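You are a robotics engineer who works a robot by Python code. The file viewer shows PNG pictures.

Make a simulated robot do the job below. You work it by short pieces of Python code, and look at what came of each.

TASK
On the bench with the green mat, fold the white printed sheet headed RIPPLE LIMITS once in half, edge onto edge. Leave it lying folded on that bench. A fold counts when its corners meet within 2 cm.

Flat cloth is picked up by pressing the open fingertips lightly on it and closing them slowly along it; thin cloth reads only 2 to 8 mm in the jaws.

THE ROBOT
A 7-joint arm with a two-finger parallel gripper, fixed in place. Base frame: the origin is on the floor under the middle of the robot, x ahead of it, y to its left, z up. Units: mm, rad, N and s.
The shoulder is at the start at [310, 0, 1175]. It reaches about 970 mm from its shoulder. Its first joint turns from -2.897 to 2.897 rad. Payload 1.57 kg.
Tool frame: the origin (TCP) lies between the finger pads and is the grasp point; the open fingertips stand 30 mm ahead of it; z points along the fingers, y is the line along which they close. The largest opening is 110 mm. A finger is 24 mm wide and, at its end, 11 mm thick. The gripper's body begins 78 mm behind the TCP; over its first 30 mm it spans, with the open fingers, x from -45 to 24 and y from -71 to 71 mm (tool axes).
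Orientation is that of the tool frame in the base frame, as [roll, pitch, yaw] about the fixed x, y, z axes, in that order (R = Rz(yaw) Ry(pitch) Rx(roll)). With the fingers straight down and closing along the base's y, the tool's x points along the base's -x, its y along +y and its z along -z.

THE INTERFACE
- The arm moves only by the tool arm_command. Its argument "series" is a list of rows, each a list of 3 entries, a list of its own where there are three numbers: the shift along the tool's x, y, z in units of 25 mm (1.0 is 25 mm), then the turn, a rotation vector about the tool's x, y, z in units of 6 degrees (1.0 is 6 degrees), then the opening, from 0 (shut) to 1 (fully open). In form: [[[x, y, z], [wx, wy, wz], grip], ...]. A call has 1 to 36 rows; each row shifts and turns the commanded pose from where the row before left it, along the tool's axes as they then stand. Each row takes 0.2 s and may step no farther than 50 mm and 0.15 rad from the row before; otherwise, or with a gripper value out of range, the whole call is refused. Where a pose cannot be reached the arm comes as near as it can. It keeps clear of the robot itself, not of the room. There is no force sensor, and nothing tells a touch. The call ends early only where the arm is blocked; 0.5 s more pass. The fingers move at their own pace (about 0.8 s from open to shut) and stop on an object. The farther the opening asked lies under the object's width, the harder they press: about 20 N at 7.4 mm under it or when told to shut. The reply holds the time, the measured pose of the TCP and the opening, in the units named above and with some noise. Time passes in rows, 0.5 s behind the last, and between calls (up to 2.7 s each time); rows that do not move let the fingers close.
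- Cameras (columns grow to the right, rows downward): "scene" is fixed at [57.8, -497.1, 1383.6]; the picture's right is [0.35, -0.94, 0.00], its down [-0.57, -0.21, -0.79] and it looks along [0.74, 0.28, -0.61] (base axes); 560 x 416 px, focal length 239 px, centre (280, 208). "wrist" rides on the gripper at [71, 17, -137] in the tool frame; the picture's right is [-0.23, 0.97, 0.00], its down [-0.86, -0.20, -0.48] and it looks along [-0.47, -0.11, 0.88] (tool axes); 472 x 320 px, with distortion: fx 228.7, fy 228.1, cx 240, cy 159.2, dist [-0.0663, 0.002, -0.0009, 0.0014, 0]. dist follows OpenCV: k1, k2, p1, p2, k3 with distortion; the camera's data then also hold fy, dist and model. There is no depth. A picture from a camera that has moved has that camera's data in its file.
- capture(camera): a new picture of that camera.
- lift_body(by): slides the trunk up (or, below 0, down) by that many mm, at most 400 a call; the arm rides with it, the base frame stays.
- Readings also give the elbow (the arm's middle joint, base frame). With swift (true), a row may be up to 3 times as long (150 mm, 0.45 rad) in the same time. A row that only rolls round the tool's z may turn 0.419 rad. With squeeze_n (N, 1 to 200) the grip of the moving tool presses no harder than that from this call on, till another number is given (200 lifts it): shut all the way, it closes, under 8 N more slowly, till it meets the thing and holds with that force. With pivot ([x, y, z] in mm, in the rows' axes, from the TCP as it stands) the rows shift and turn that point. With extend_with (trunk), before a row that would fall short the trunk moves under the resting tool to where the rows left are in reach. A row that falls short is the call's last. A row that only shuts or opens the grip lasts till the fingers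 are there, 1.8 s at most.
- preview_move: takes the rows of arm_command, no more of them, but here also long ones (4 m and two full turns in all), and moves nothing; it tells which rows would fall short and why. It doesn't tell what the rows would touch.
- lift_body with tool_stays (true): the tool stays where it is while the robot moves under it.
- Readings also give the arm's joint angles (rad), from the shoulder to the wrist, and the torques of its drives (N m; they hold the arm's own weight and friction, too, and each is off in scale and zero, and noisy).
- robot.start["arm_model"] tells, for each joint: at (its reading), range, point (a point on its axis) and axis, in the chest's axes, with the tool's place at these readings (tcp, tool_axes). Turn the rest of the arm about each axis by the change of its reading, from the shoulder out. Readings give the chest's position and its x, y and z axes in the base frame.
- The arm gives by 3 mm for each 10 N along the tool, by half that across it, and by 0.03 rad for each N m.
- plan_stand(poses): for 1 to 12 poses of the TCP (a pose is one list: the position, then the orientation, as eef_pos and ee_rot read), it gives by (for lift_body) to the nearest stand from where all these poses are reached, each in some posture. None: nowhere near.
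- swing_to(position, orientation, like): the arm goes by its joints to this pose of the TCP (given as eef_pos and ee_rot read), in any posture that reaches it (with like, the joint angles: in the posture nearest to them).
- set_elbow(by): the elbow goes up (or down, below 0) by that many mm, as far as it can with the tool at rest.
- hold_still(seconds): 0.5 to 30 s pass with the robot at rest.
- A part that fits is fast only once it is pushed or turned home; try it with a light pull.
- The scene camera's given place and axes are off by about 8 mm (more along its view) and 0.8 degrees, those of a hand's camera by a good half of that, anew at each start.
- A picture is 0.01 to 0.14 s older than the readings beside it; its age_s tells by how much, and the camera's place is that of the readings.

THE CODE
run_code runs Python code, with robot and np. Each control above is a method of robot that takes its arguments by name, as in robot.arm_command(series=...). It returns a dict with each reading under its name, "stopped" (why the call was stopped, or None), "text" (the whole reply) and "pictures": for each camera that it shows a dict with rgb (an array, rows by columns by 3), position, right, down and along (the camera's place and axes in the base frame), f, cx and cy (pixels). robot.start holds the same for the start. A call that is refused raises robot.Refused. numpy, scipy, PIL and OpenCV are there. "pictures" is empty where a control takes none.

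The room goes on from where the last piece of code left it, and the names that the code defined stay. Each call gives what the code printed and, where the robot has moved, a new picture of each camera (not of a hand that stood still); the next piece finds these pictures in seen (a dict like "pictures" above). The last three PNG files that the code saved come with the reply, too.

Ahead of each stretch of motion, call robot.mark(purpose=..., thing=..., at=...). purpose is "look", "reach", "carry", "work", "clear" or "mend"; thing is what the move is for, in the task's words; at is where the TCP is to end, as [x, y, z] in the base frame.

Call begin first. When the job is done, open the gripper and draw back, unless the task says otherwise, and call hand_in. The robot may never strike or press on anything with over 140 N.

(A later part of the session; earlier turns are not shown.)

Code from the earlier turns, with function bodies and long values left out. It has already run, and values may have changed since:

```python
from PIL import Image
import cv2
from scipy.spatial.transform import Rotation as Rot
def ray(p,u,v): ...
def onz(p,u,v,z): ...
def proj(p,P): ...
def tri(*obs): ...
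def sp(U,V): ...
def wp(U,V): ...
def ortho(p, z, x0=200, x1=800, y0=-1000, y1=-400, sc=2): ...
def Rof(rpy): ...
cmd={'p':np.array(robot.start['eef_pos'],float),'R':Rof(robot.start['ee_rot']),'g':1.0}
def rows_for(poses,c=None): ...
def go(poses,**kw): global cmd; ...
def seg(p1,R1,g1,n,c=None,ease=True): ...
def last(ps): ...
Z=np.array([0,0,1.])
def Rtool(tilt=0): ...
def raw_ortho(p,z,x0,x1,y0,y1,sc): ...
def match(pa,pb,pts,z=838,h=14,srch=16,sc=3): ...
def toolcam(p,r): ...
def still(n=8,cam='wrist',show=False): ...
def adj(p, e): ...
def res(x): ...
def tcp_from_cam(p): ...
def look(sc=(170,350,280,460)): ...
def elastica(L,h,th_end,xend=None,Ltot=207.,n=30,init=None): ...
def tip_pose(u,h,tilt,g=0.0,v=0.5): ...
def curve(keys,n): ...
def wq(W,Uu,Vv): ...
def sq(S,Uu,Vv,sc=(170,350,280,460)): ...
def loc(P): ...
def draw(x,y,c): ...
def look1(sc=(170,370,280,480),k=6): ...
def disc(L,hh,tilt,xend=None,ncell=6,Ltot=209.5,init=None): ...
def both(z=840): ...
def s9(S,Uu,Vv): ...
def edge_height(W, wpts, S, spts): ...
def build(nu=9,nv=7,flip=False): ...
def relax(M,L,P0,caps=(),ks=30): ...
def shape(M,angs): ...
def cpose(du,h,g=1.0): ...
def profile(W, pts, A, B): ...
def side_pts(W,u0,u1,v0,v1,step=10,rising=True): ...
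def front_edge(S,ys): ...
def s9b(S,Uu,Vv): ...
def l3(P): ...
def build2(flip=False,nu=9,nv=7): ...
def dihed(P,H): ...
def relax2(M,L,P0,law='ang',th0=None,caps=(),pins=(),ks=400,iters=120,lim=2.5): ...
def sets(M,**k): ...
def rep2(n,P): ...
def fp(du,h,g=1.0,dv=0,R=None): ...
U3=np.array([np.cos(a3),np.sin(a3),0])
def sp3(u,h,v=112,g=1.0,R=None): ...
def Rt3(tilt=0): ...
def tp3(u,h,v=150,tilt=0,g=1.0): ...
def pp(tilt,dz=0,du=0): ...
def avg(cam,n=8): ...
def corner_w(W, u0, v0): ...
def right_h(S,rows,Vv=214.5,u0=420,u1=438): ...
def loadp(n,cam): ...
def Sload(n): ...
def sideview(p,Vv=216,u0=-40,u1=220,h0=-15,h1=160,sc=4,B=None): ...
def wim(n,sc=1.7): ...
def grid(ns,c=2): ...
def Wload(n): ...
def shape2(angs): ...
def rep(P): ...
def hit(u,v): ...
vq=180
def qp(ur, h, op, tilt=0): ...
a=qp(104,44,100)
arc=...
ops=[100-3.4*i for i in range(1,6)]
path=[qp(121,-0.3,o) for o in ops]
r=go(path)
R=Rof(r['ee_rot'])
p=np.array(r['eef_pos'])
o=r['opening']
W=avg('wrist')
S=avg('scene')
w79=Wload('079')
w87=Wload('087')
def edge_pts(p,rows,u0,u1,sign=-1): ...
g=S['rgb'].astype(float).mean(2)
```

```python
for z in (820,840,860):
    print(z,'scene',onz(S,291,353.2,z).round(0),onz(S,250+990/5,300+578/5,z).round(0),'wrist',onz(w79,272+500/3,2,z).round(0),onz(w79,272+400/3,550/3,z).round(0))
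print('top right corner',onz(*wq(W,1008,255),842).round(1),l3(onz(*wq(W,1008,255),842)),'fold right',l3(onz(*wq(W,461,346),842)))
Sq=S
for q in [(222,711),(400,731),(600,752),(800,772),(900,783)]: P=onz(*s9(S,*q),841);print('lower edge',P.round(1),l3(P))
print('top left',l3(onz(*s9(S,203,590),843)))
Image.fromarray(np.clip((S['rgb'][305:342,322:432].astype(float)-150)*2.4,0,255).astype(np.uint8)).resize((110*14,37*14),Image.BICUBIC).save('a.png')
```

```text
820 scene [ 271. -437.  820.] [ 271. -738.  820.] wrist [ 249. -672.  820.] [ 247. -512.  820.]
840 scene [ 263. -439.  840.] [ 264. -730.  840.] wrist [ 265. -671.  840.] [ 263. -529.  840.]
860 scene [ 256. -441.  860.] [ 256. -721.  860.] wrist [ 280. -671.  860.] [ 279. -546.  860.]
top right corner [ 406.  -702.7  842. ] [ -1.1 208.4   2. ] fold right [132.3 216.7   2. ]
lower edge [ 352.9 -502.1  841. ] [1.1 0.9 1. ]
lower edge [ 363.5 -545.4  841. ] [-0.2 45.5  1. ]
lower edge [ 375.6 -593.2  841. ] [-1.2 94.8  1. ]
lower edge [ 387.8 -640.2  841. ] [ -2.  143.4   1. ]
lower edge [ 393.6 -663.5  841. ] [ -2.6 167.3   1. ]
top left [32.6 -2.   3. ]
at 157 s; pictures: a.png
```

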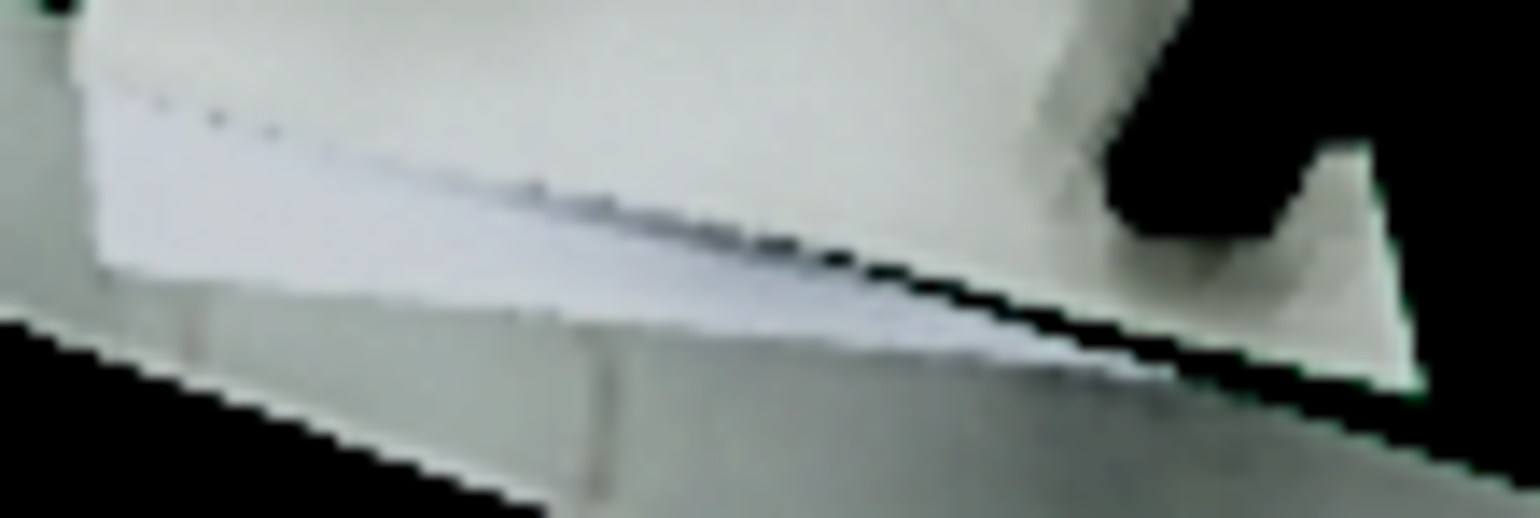

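```python
def Ry(yaw,tilt=0):
    a=np.radians(yaw);t=np.radians(tilt);Uu=np.array([np.cos(a),np.sin(a),0]);Vv=np.array([np.sin(a),-np.cos(a),0])
    z=-Z*np.cos(t)+Uu*np.sin(t);return Rot.from_matrix(np.c_[Vv,np.cross(z,Vv),z])
def rp(x,y,h,op,yaw,tilt=0):
    R=Ry(yaw,tilt);return (np.array([x,y,840+h])-R.apply([0,-op/2,30]),R,op/110)
q0=cmd['p']+cmd['R'].apply([0,-cmd['g']*55,30]);yaw0=np.degrees(np.arctan2(U3[1],U3[0]));print(q0,yaw0,l3(q0))
ez=lambda n:[0.3*t+0.35*(1-np.cos(np.pi*t)) for t in np.arange(1,n+1)/n]
# inner edge of the rear finger lies 118 mm behind the sheet's front edge
xr=302+118;yr=-662;yaw1=yaw0-14.2
path=[rp(q0[0],q0[1],-0.5,o,yaw0) for o in (86.8,90.5,94.3,98)]
path+=[rp(q0[0]+(xr-q0[0])*t,q0[1]+(yr-q0[1])*t,-0.8,98,yaw0+(yaw1-yaw0)*t) for t in ez(14)]
for p,R,g in path: print((p+R.apply([0,g*55+5,30])).round(1),(p+R.apply([0,-g*55-5,30])).round(1),round(g*110,1))
test=path+[rp(xr,yr,-0.8,98,yaw1,t) for t in (4,8,12)]
print(robot.preview_move(series=rows_for(test)[0])['text'])
```

```text
[ 511.34944348 -644.52984181  839.7       ] 15.421988159418683 [116.  180.4  -0.3]
[ 422.9 -668.9  839.5] [ 516.2 -643.2  839.5] 86.8
[ 419.3 -669.9  839.5] [ 516.2 -643.2  839.5] 90.5
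[ 415.6 -670.9  839.5] [ 516.2 -643.2  839.5] 94.3
[ 412.1 -671.9  839.5] [ 516.2 -643.2  839.5] 98.0
[ 409.1 -671.7  839.2] [ 513.4 -643.8  839.2] 98.0
[ 404.5 -671.4  839.2] [ 509.1 -644.6  839.2] 98.0
[ 398.3 -670.9  839.2] [ 503.4 -645.8  839.2] 98.0
[ 390.9 -670.3  839.2] [ 496.4 -647.3  839.2] 98.0
[ 382.4 -669.7  839.2] [ 488.4 -648.9  839.2] 98.0
[ 373.2 -668.9  839.2] [ 479.7 -650.7  839.2] 98.0
[ 363.8 -668.2  839.2] [ 470.6 -652.5  839.2] 98.0
[ 354.4 -667.4  839.2] [ 461.6 -654.4  839.2] 98.0
[ 345.4 -666.6  839.2] [ 452.9 -656.2  839.2] 98.0
[ 337.2 -665.9  839.2] [ 444.9 -657.8  839.2] 98.0
[ 330.  -665.3  839.2] [ 437.8 -659.3  839.2] 98.0
[ 324.2 -664.8  839.2] [ 432.1 -660.4  839.2] 98.0
[ 319.8 -664.4  839.2] [ 427.8 -661.3  839.2] 98.0
[ 317.  -664.2  839.2] [ 425.  -661.9  839.2] 98.0
every row is in reach
at 157 s; pictures: scene, wrist
```

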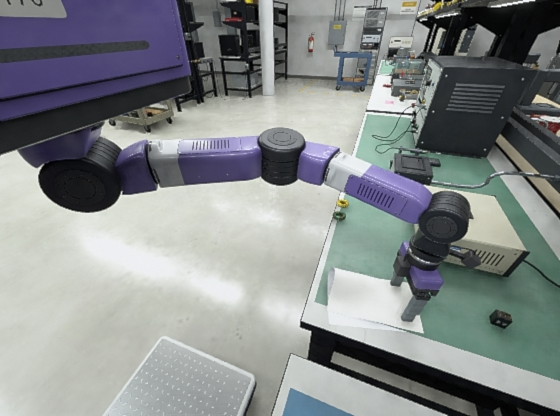

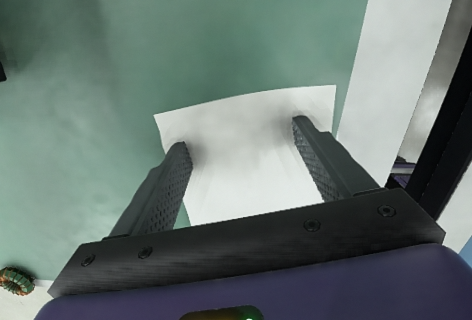

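```python
robot.mark(purpose="mend",thing="top layer of the RIPPLE LIMITS sheet",at=[float(x) for x in path[3][0]])
r=go(path[:4]);drag=path[4:]
W,S=both()
```

```text
clock: 158.2
eef_pos: [463.9, -657.8, 870.6]
ee_rot: [-3.141, -0.001, -1.305]
opening: 97.7
joint angles: [0.906, 1.566, 1.738, 0.937, 1.477, 1.431, -0.531]
joint torques: [2.97, 22.07, -6.37, -1.8, -0.24, 0.1, 0.01]
elbow: [518.6, -324.4, 1159.5]
joints allow a turn about the tool's z of: [3.491, -2.443]
trunk travel left (down, up): [-342.0, 268.0]
chest position: [309.7, -0.3, 1166.4]
chest axes: [[1.0, 0.0, -0.0004], [0.0, 1.0, 0.0009], [0.0004, -0.0009, 1.0]]
stopped None cmd [ 464.1 -657.6  869.5] err [-0.2 -0.2  1.1] rot err [-0.0008 -0.0008 -0.0034]
at 158 s; pictures: scene, wrist, w1.png, s1.png, os.png
```

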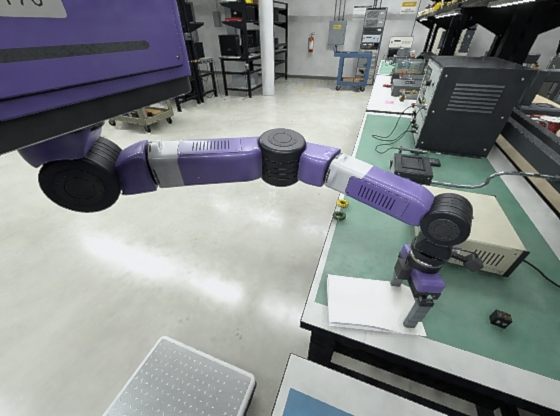

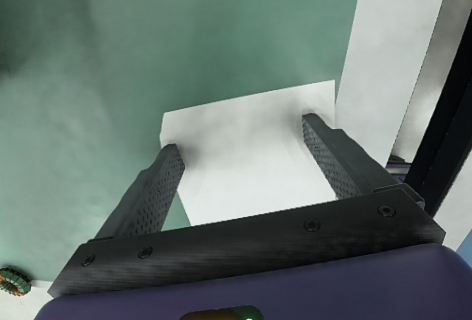

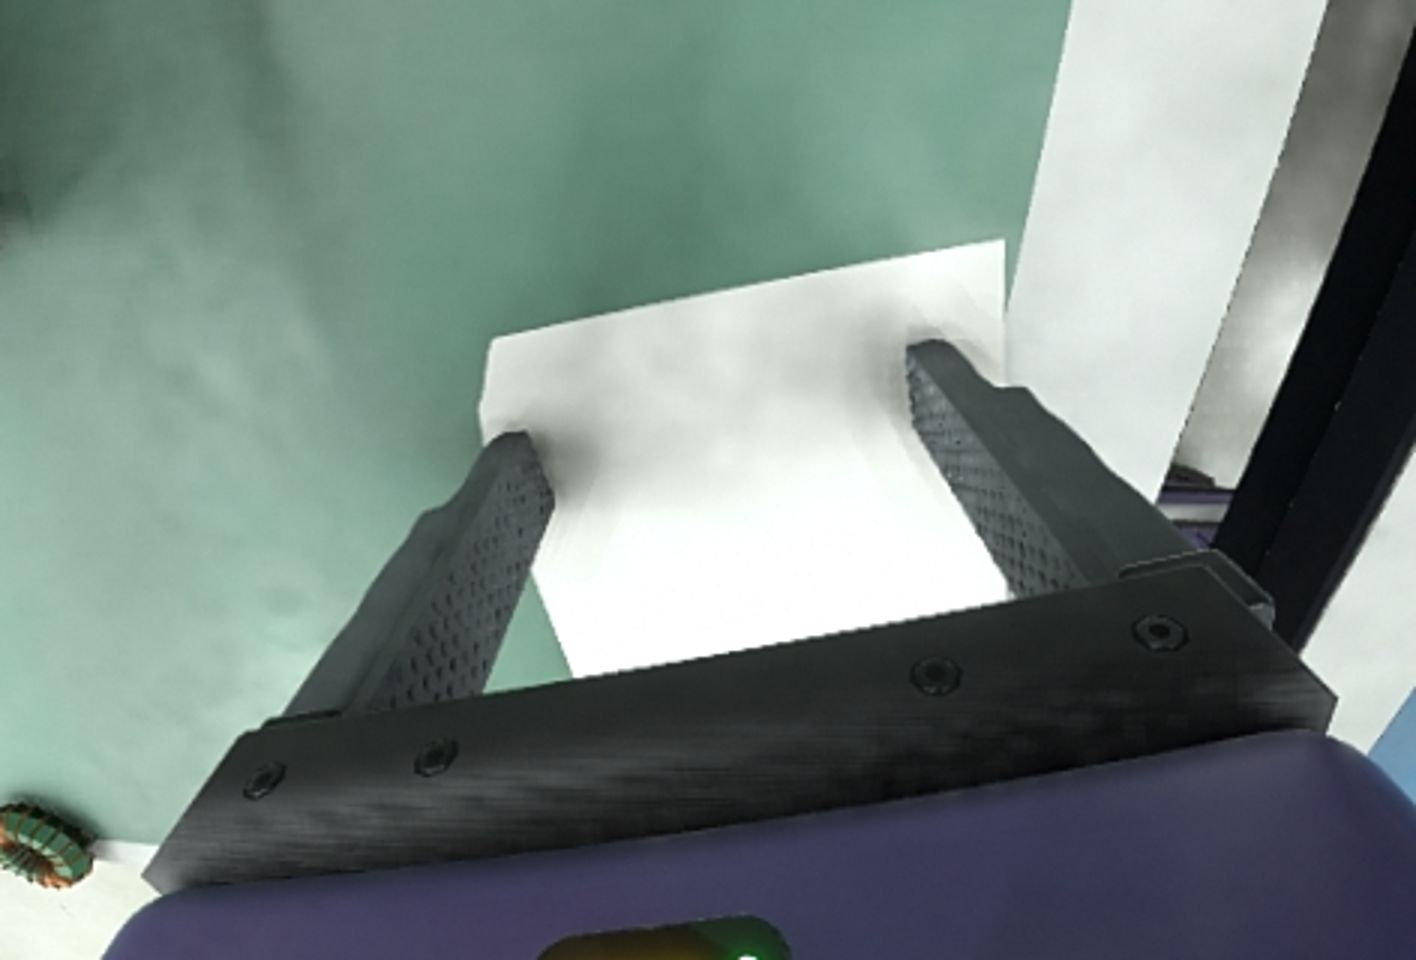

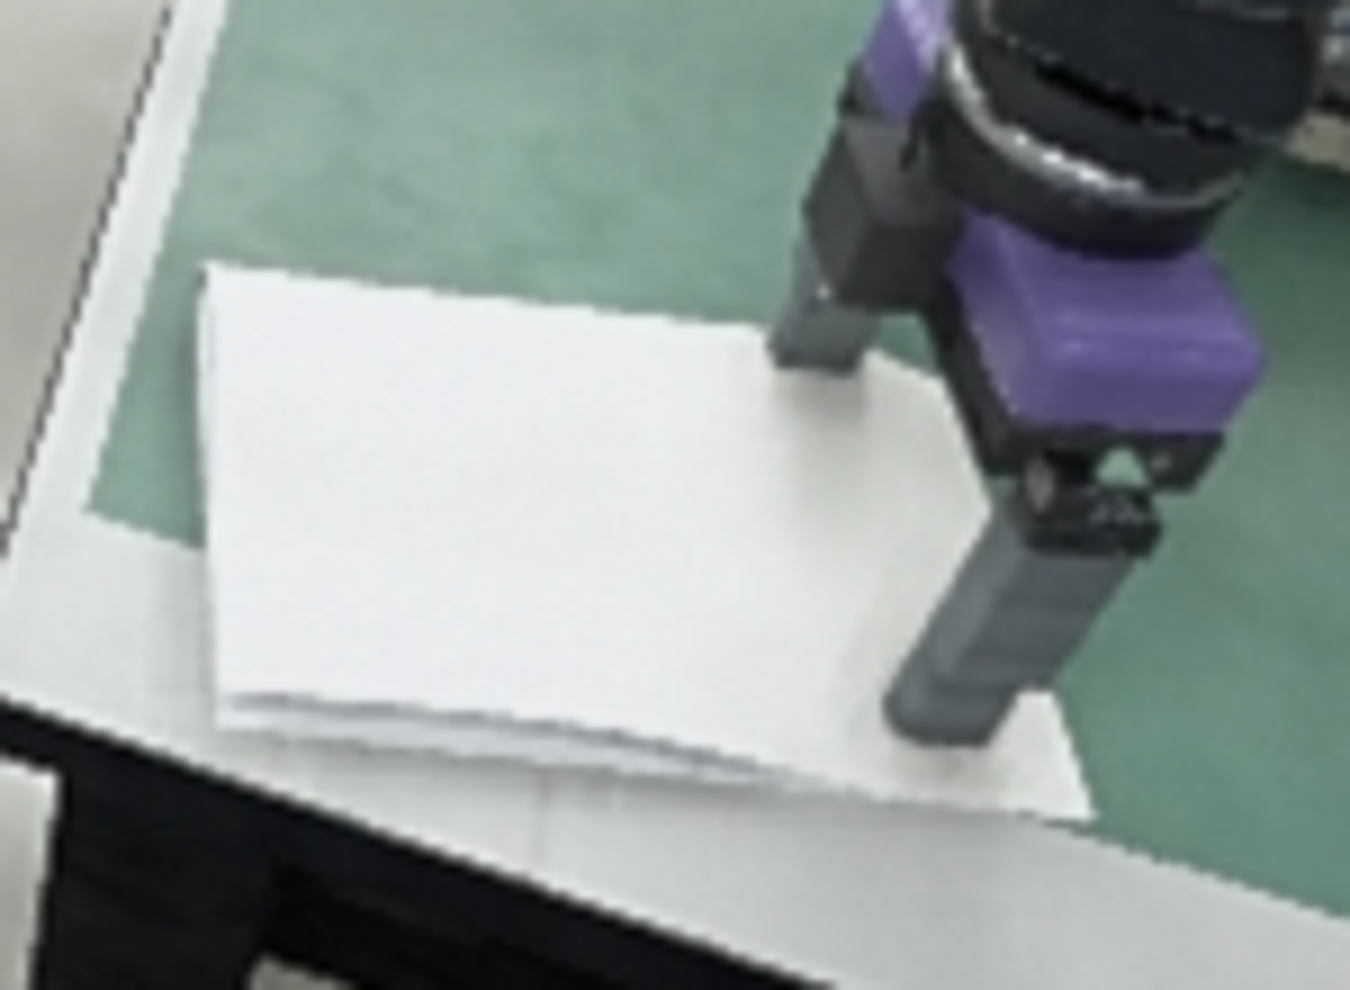

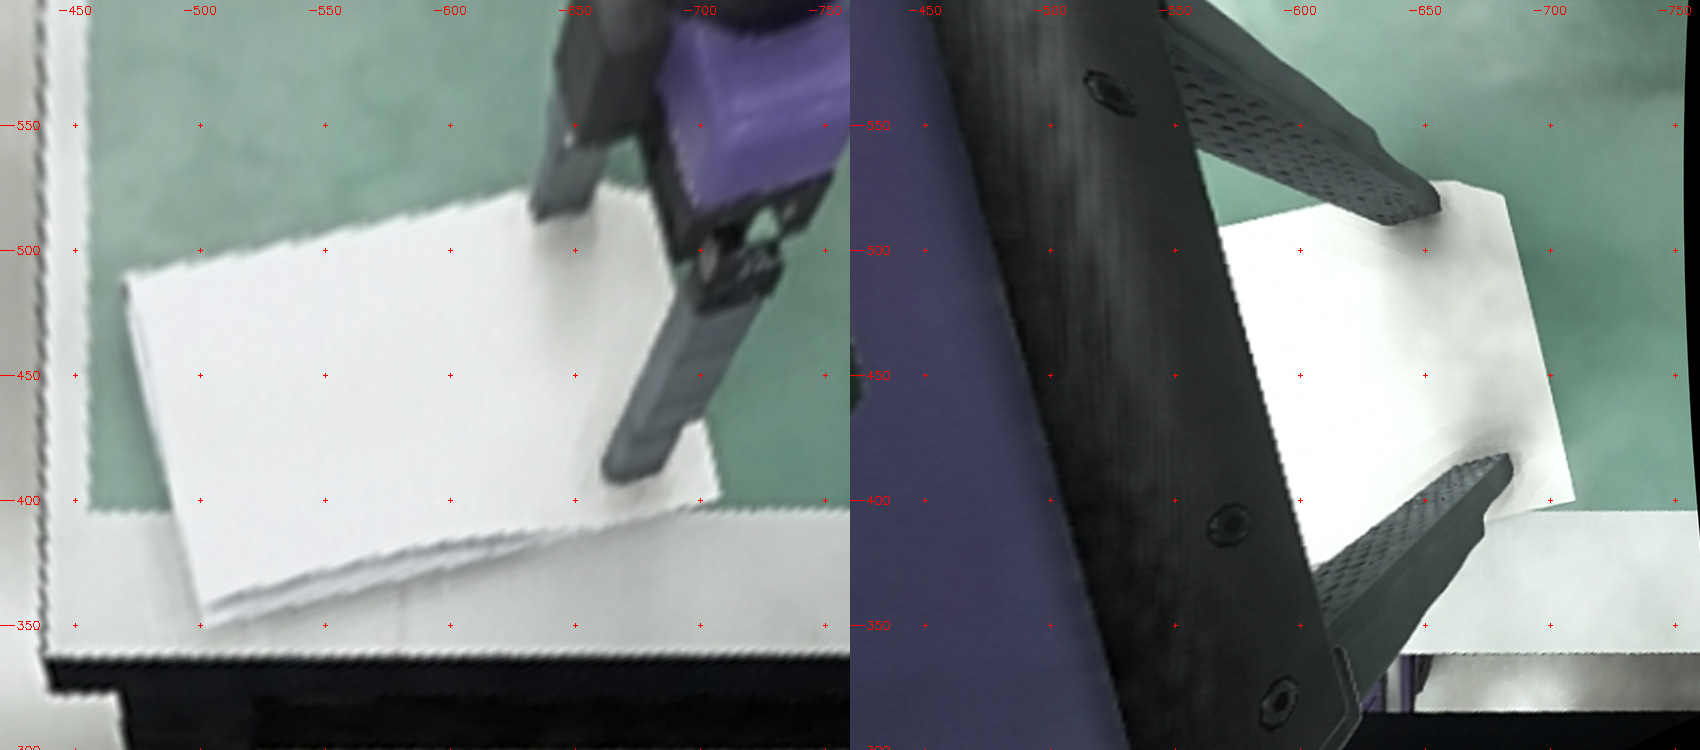

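```python
E=[l3(onz(*s9(S,*q),841)) for q in [(221,728),(400,746),(600,770),(780,788)]];print(E)
print('top right',l3(onz(*wq(W,1004,239),842)),l3(onz(*wq(W,1006,330),842)))
xr=302+123.5;yaw1=yaw0-14.0
drag=[rp(q0[0]+(xr-q0[0])*t,q0[1]+(yr-q0[1])*t,-0.8,98,yaw0+(yaw1-yaw0)*t) for t in ez(14)]
robot.mark(purpose="mend",thing="curled edge of the RIPPLE LIMITS sheet, to the bench end",at=[float(x) for x in drag[-1][0]])
r=go(drag)
def both2(z=840):
    W,S=look1((265,375,295,445),9)
    a=ortho(S,z,240,540,-760,-420,2.5);b=ortho(W,z,240,540,-760,-420,2.5)
    Image.fromarray(np.hstack([a,b])).save('os.png');return W,S
def s9b(S,Uu,Vv): return (S,295+(Uu+.5)/9-.5,265+(Vv+.5)/9-.5)
W,S=both2()
```

```text
[array([-3.3,  0.3,  1. ]), array([-4. , 44.9,  1. ]), array([-5.8, 93.8,  1. ]), array([ -6.4, 137.3,   1. ])]
top right [ -8.  214.3   2. ] [ -7.5 192.2   2. ]
clock: 161.4
eef_pos: [376.4, -663.4, 870.2]
ee_rot: [-3.136, -0.001, -1.546]
opening: 98.2
joint angles: [1.007, 1.569, 1.738, 1.007, 1.489, 1.431, -0.464]
joint torques: [2.83, 22.75, -6.73, -1.95, -0.23, 0.09, -0.03]
elbow: [481.2, -342.4, 1159.9]
joints allow a turn about the tool's z of: [3.316, -2.618]
trunk travel left (down, up): [-342.0, 268.0]
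chest position: [309.6, -0.4, 1166.4]
chest axes: [[1.0, 0.0, -0.0003], [0.0, 1.0, 0.001], [0.0003, -0.001, 1.0]]
stopped None cmd [ 376.5 -663.2  869.2] err [-0.1 -0.2  1. ] rot err [-0.0009 -0.0056 -0.    ]
at 161 s; pictures: scene, wrist, w1.png, s1.png, os.png
```

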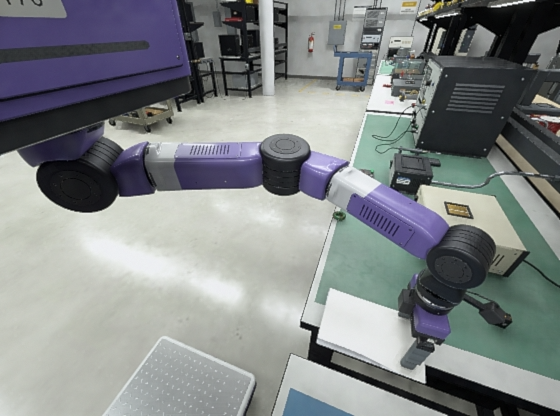

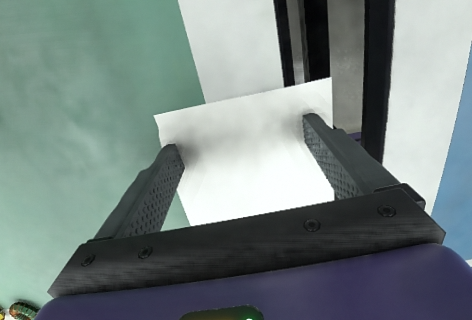

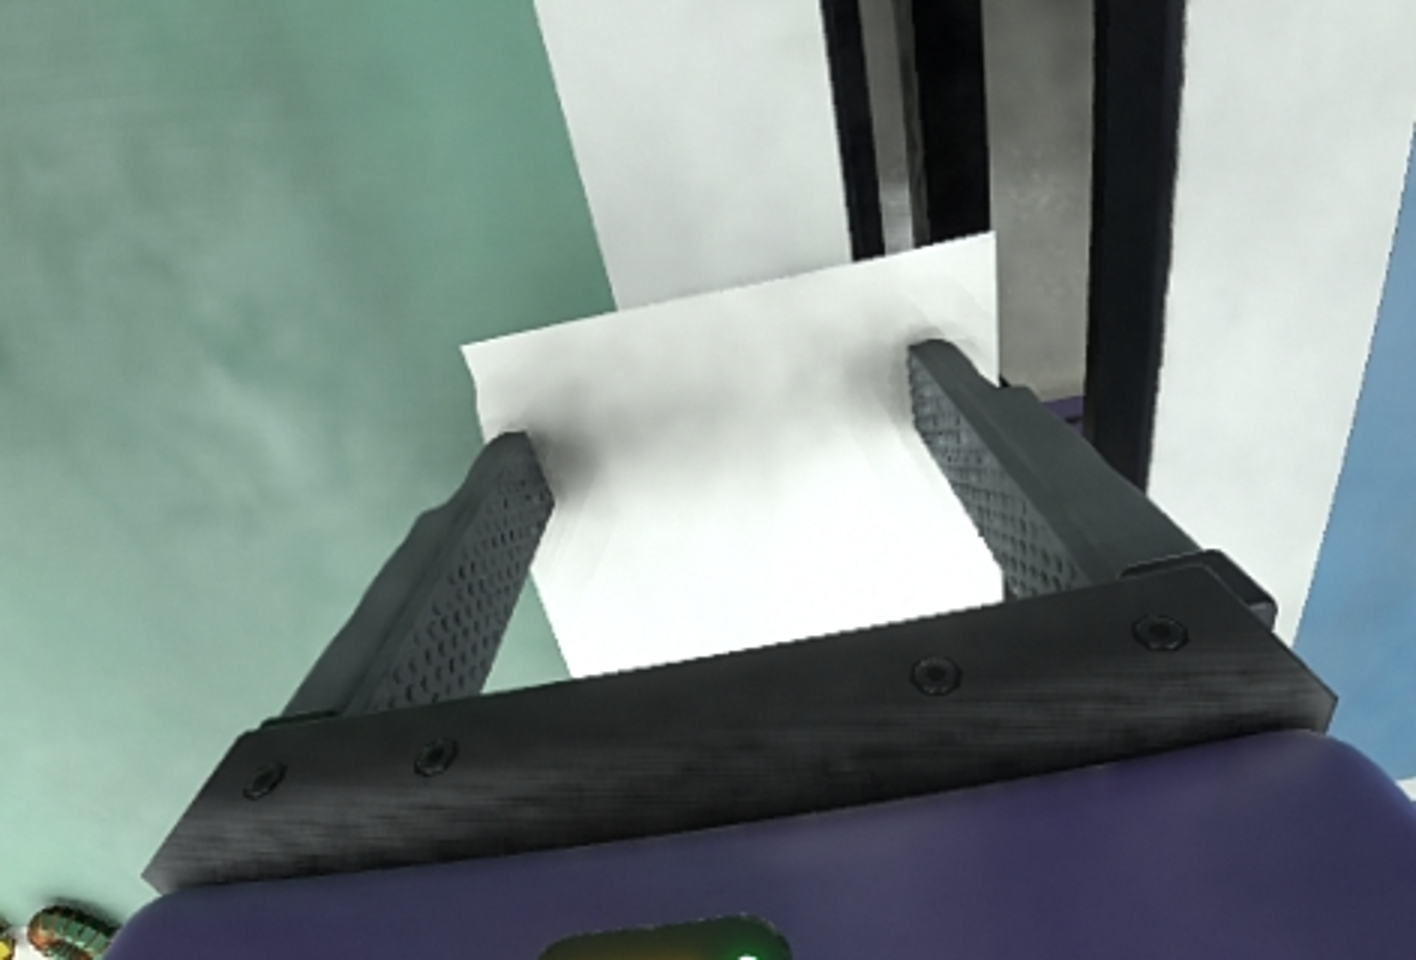

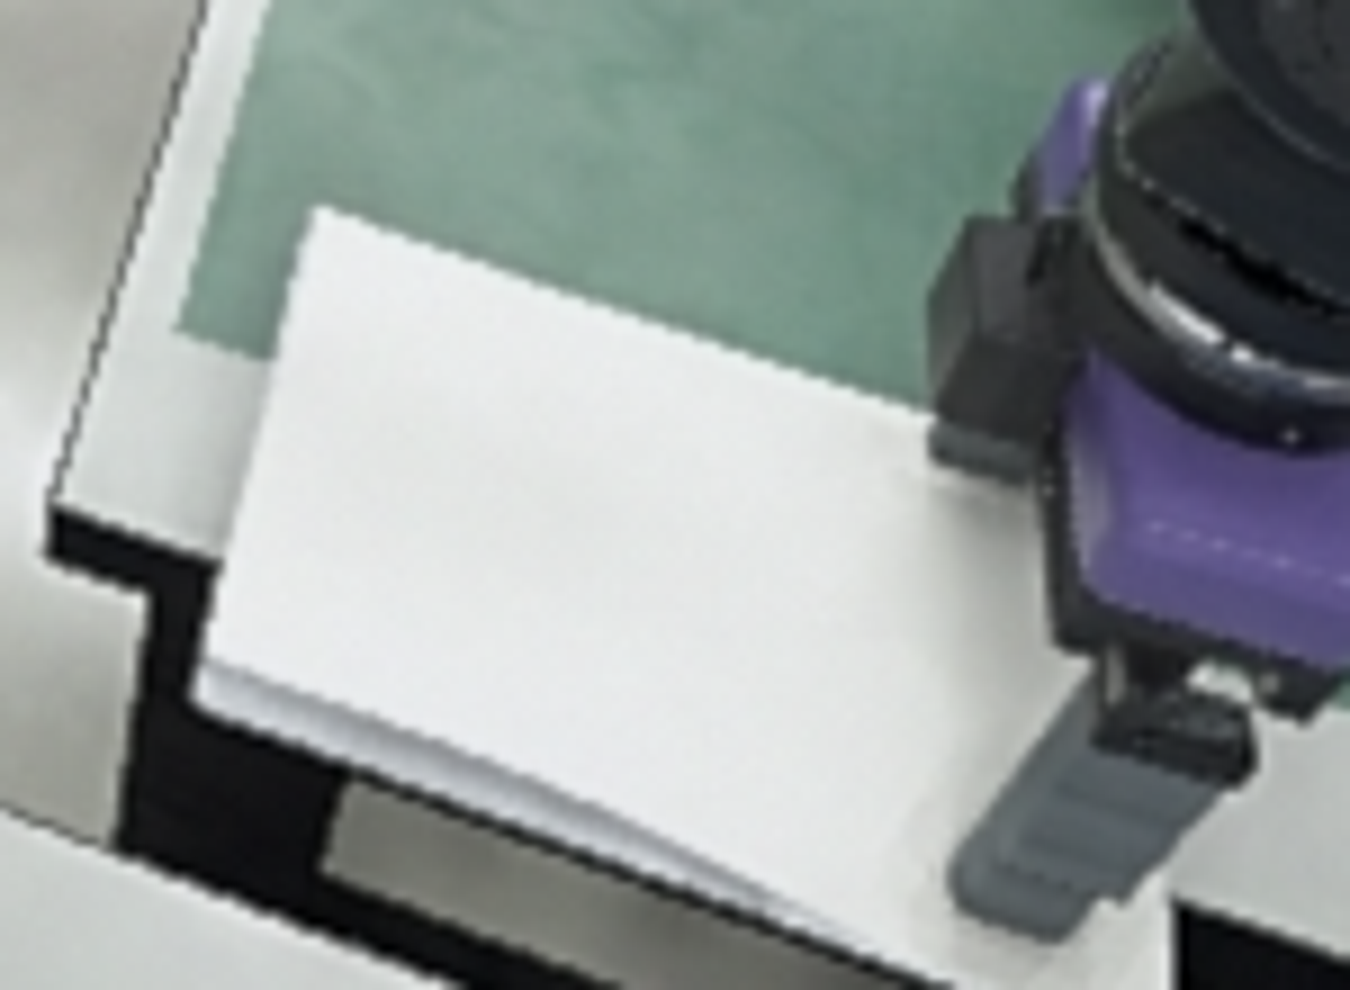

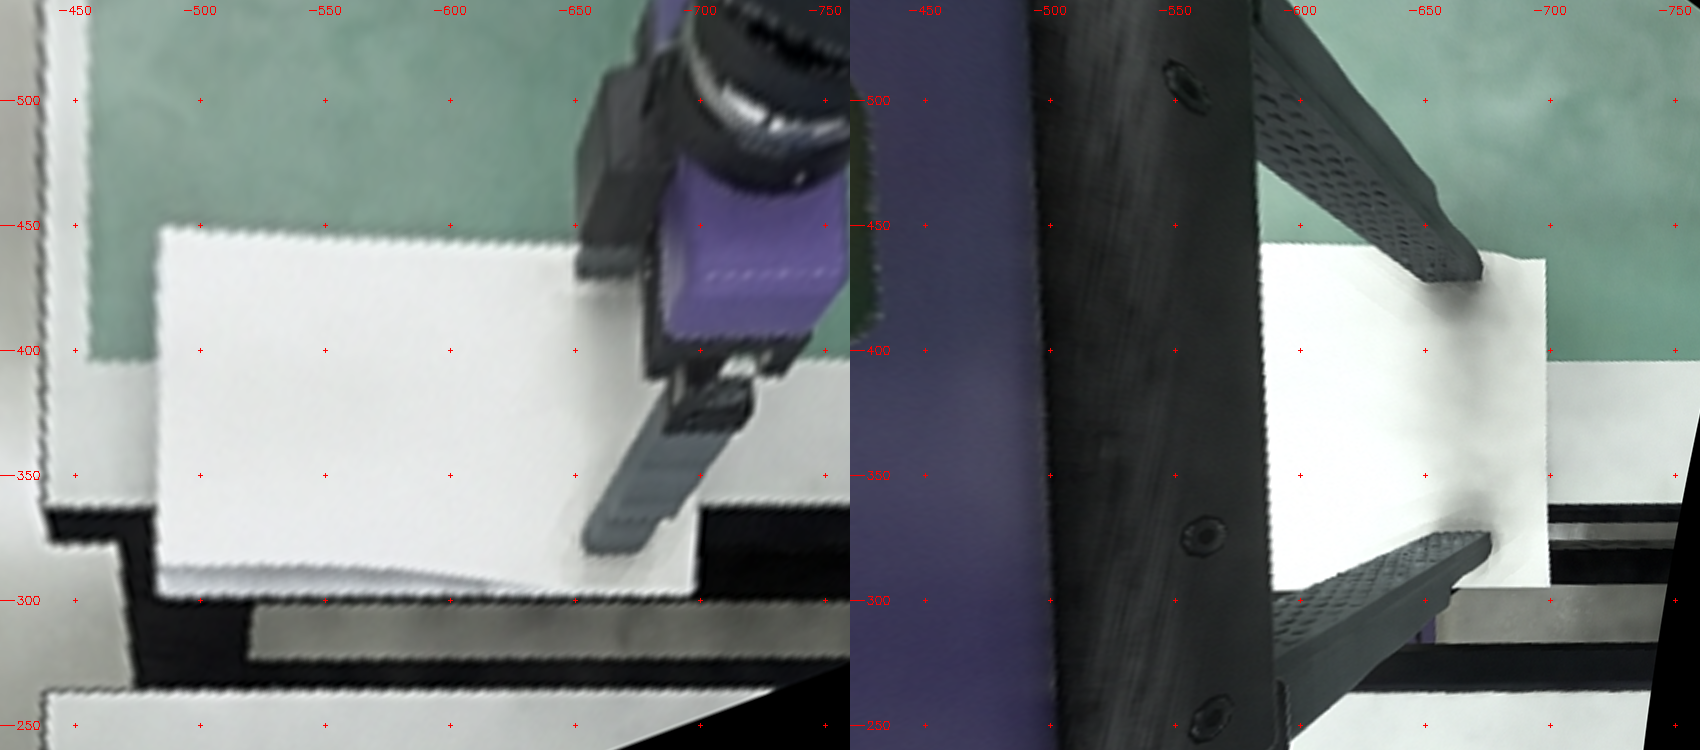

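```python
print('top right',onz(*wq(W,994,230),840).round(1),'fold',onz(*wq(W,462,346),842).round(1),'bench',onz(*wq(W,851,255),840).round(1))
xr2=xr-2
path=[rp(xr+(xr2-xr)*min(1,(i+1)/2),yr,-0.8,98,yaw1,11.5*t) for i,t in enumerate(ez(8))]
for p,R,g in path[-1:]: print((p+R.apply([0,g*55,30])).round(1),(p+R.apply([0,-g*55,30])).round(1),'body',(p+R.apply([0,71,-78])).round(0))
robot.mark(purpose="mend",thing="curled edge of the RIPPLE LIMITS sheet",at=[float(x) for x in path[-1][0]])
r=go(path)
def both2(z=840):
    W,S=look1((280,400,295,455),9)
    a=ortho(S,z,240,540,-760,-420,2.5);b=ortho(W,z,240,540,-760,-420,2.5)
    Image.fromarray(np.hstack([a,b])).save('os.png');return W,S
def s9b(S,Uu,Vv): return (S,295+(Uu+.5)/9-.5,280+(Vv+.5)/9-.5)
W,S=both2()
```

```text
top right [ 305.4 -700.   840. ] fold [ 435.1 -698.3  842. ] bench [ 338.7 -700.5  840. ]
[ 327.5 -664.4  819.7] [ 423.5 -662.   839.2] body [ 284. -665.  921.]
clock: 163.6
eef_pos: [368.7, -663.3, 860.5]
ee_rot: [-2.935, 0.001, -1.546]
opening: 97.7
joint angles: [1.098, 1.592, 1.836, 1.012, 1.588, 1.468, -0.572]
joint torques: [1.55, 21.88, -5.45, -1.7, 0.01, 0.13, -0.06]
elbow: [451.2, -359.2, 1163.8]
joints allow a turn about the tool's z of: [3.491, -2.443]
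trunk travel left (down, up): [-342.0, 268.0]
chest position: [309.5, -0.4, 1166.4]
chest axes: [[1.0, 0.0, -0.0003], [0.0, 1.0, 0.0009], [0.0003, -0.0009, 1.0]]
stopped None cmd [ 369.5 -663.3  858.8] err [-0.8  0.   1.7] rot err [ 0.0011 -0.0059 -0.    ]
at 164 s; pictures: scene, wrist, w1.png, s1.png, os.png
```

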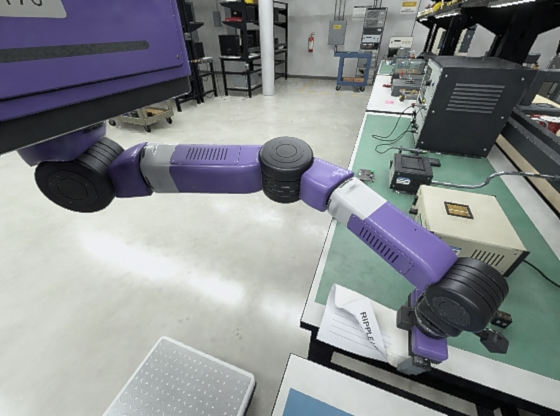

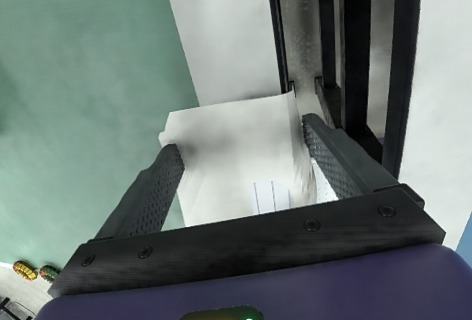

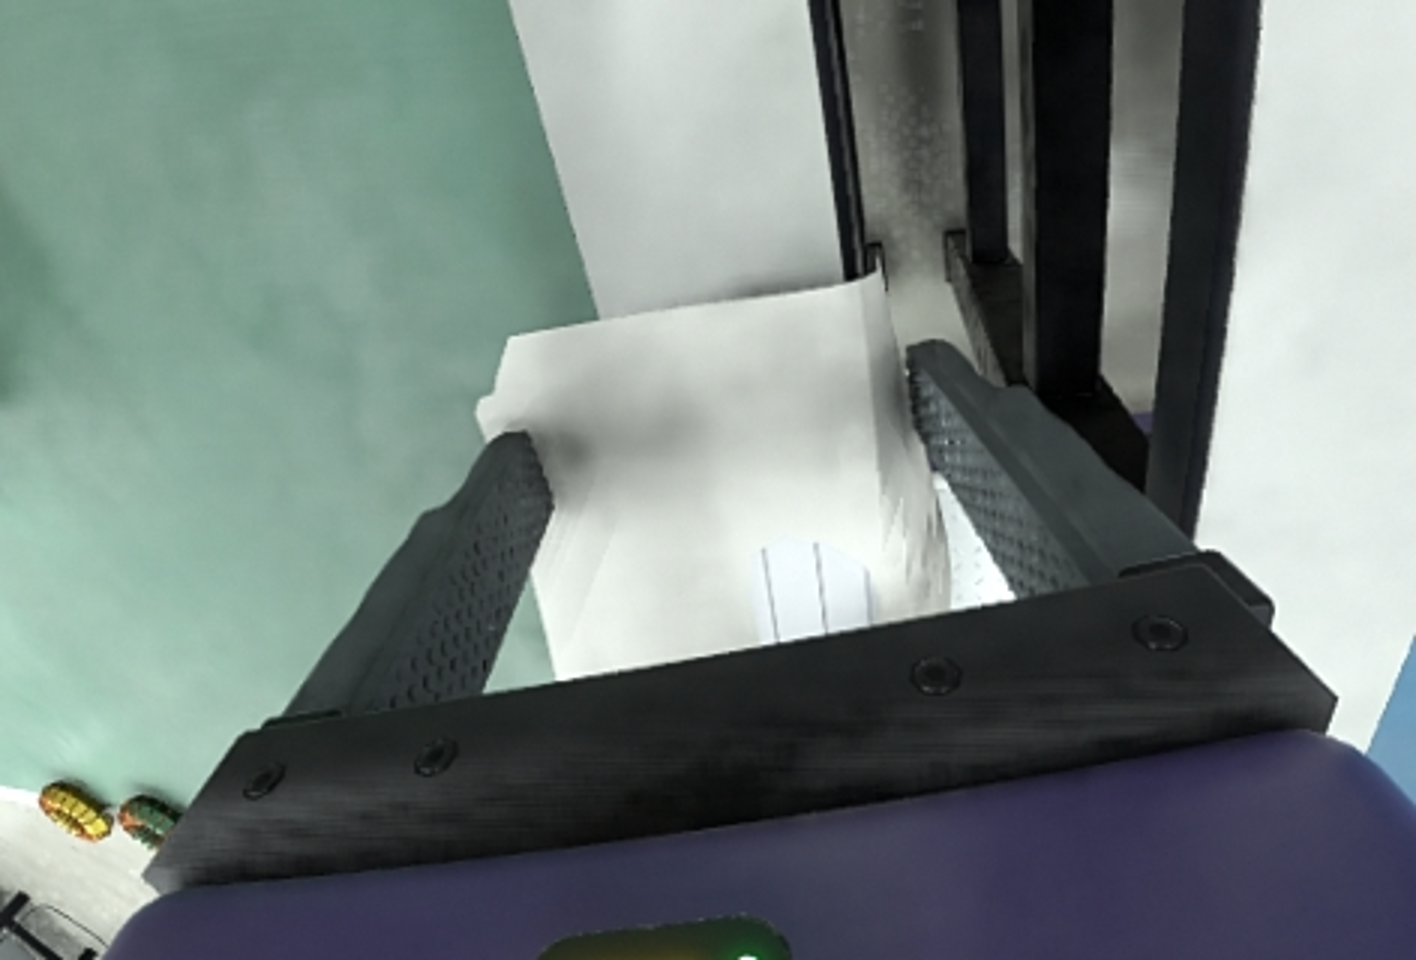

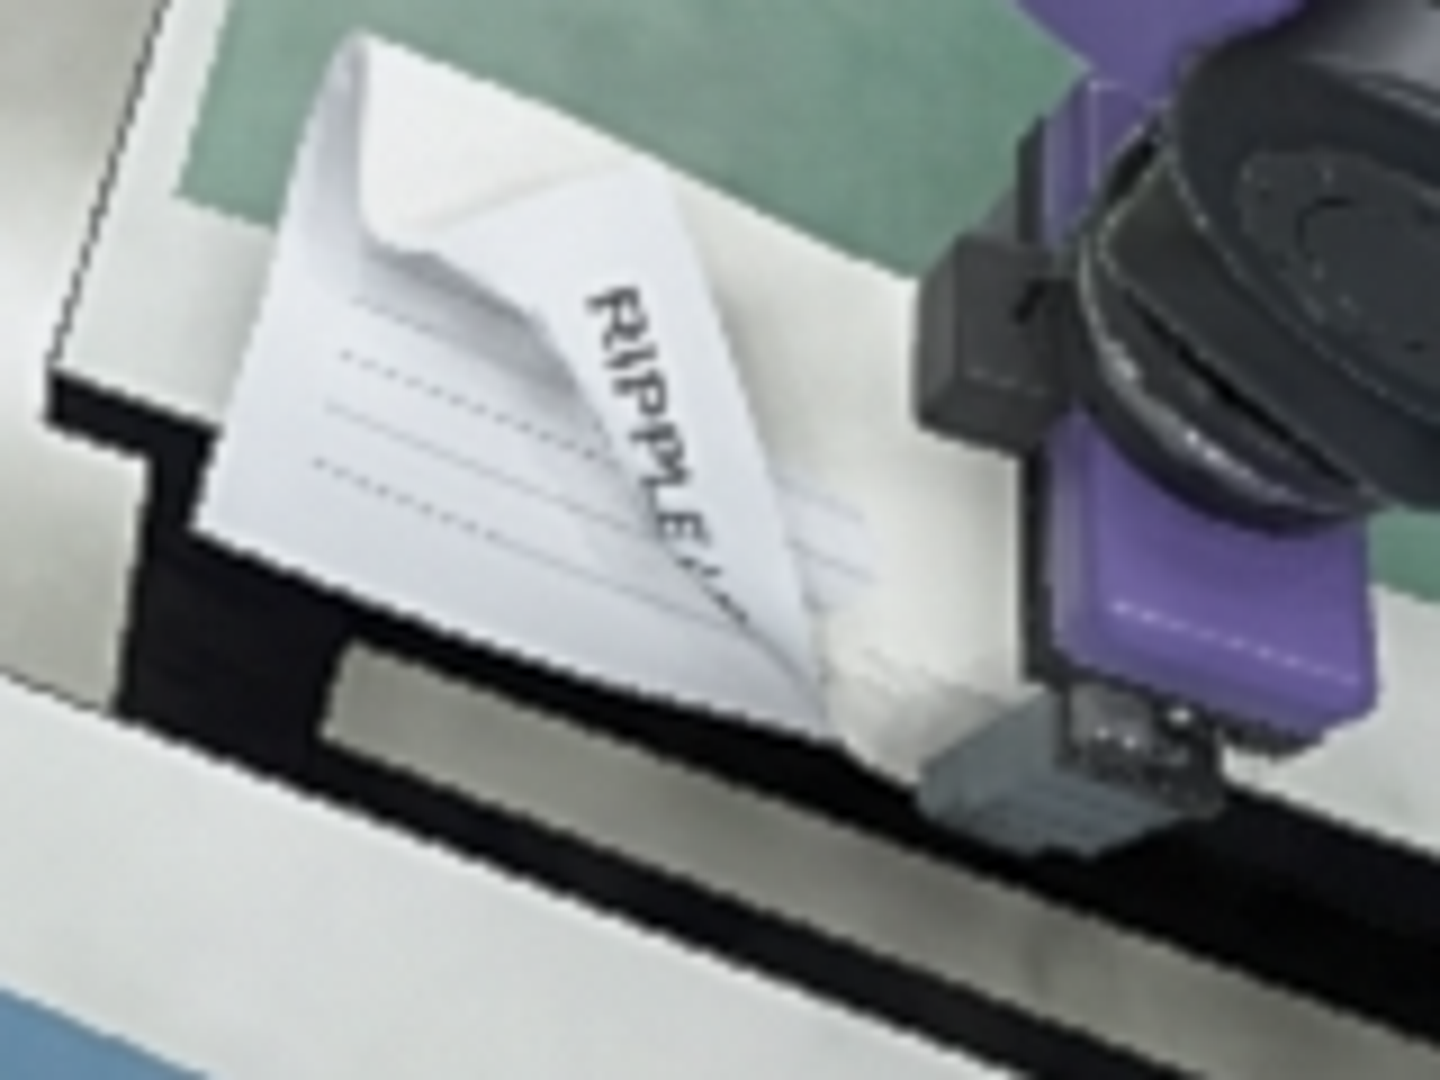

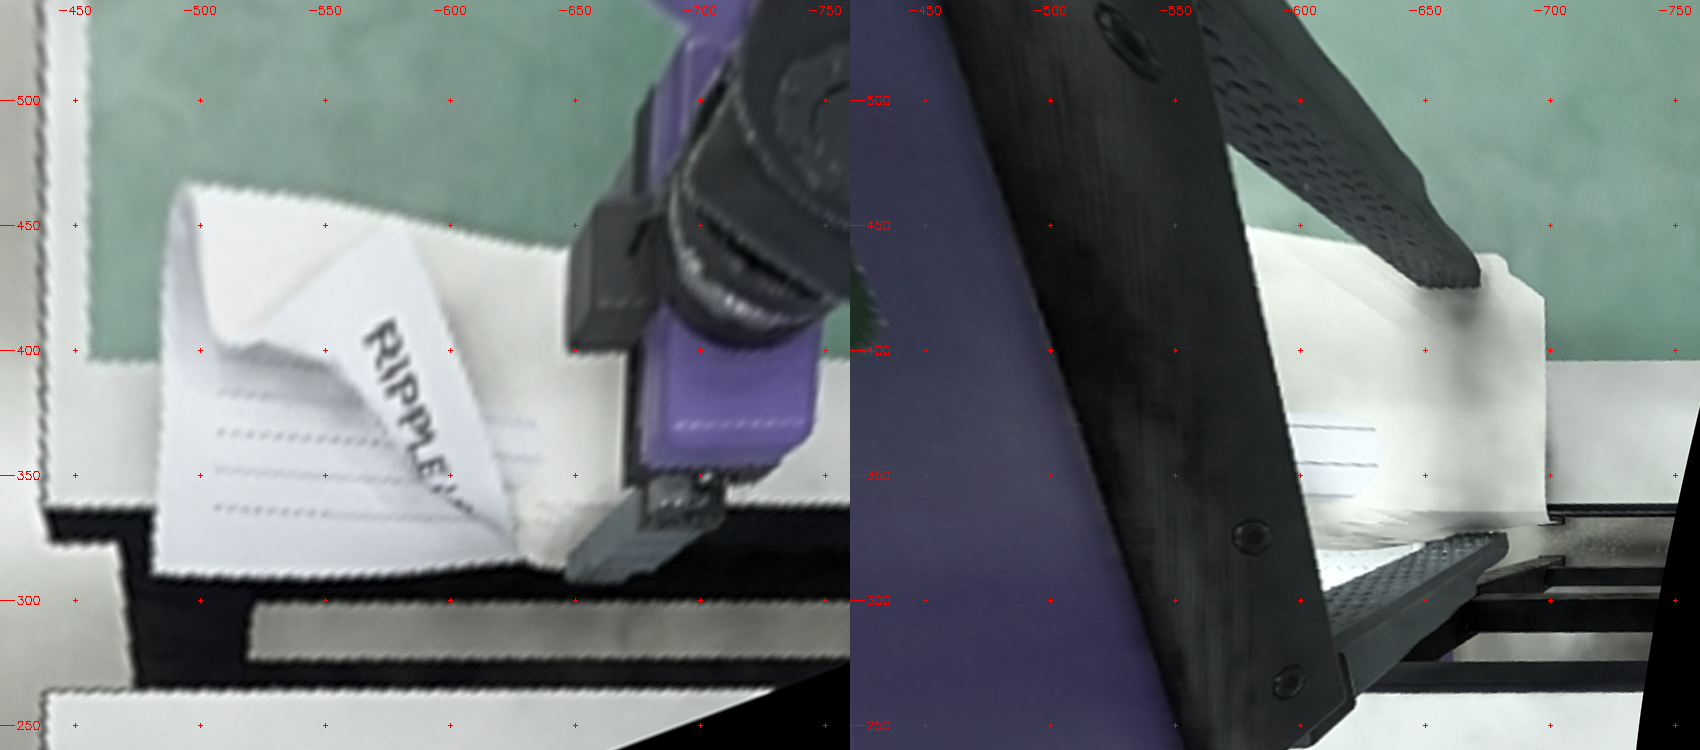

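```python
Wb,Sb=W,S
path=[rp(xr2,yr,-0.8,98,yaw1,11.5+(-0.6-11.5)*t) for t in ez(10)]
robot.mark(purpose="mend",thing="curled edge of the RIPPLE LIMITS sheet",at=[float(x) for x in path[-1][0]])
r=go(path)
W,S=both2()
```

```text
clock: 166.0
eef_pos: [375.2, -663.7, 871.4]
ee_rot: [3.137, 0.001, -1.549]
opening: 97.5
joint angles: [1.004, 1.567, 1.733, 1.009, 1.482, 1.429, -0.459]
joint torques: [2.04, 21.06, -6.46, -2.31, -0.04, 0.15, 0.02]
elbow: [481.3, -339.3, 1161.5]
joints allow a turn about the tool's z of: [3.316, -2.618]
trunk travel left (down, up): [-342.0, 268.0]
chest position: [309.6, -0.4, 1166.4]
chest axes: [[1.0, 0.0, -0.0003], [0.0, 1.0, 0.0009], [0.0003, -0.0009, 1.0]]
stopped None cmd [ 374.8 -663.2  869.7] err [ 0.4 -0.5  1.7] rot err [ 0.0011 -0.0059 -0.003 ]
at 166 s; pictures: scene, wrist, w1.png, s1.png, os.png
```

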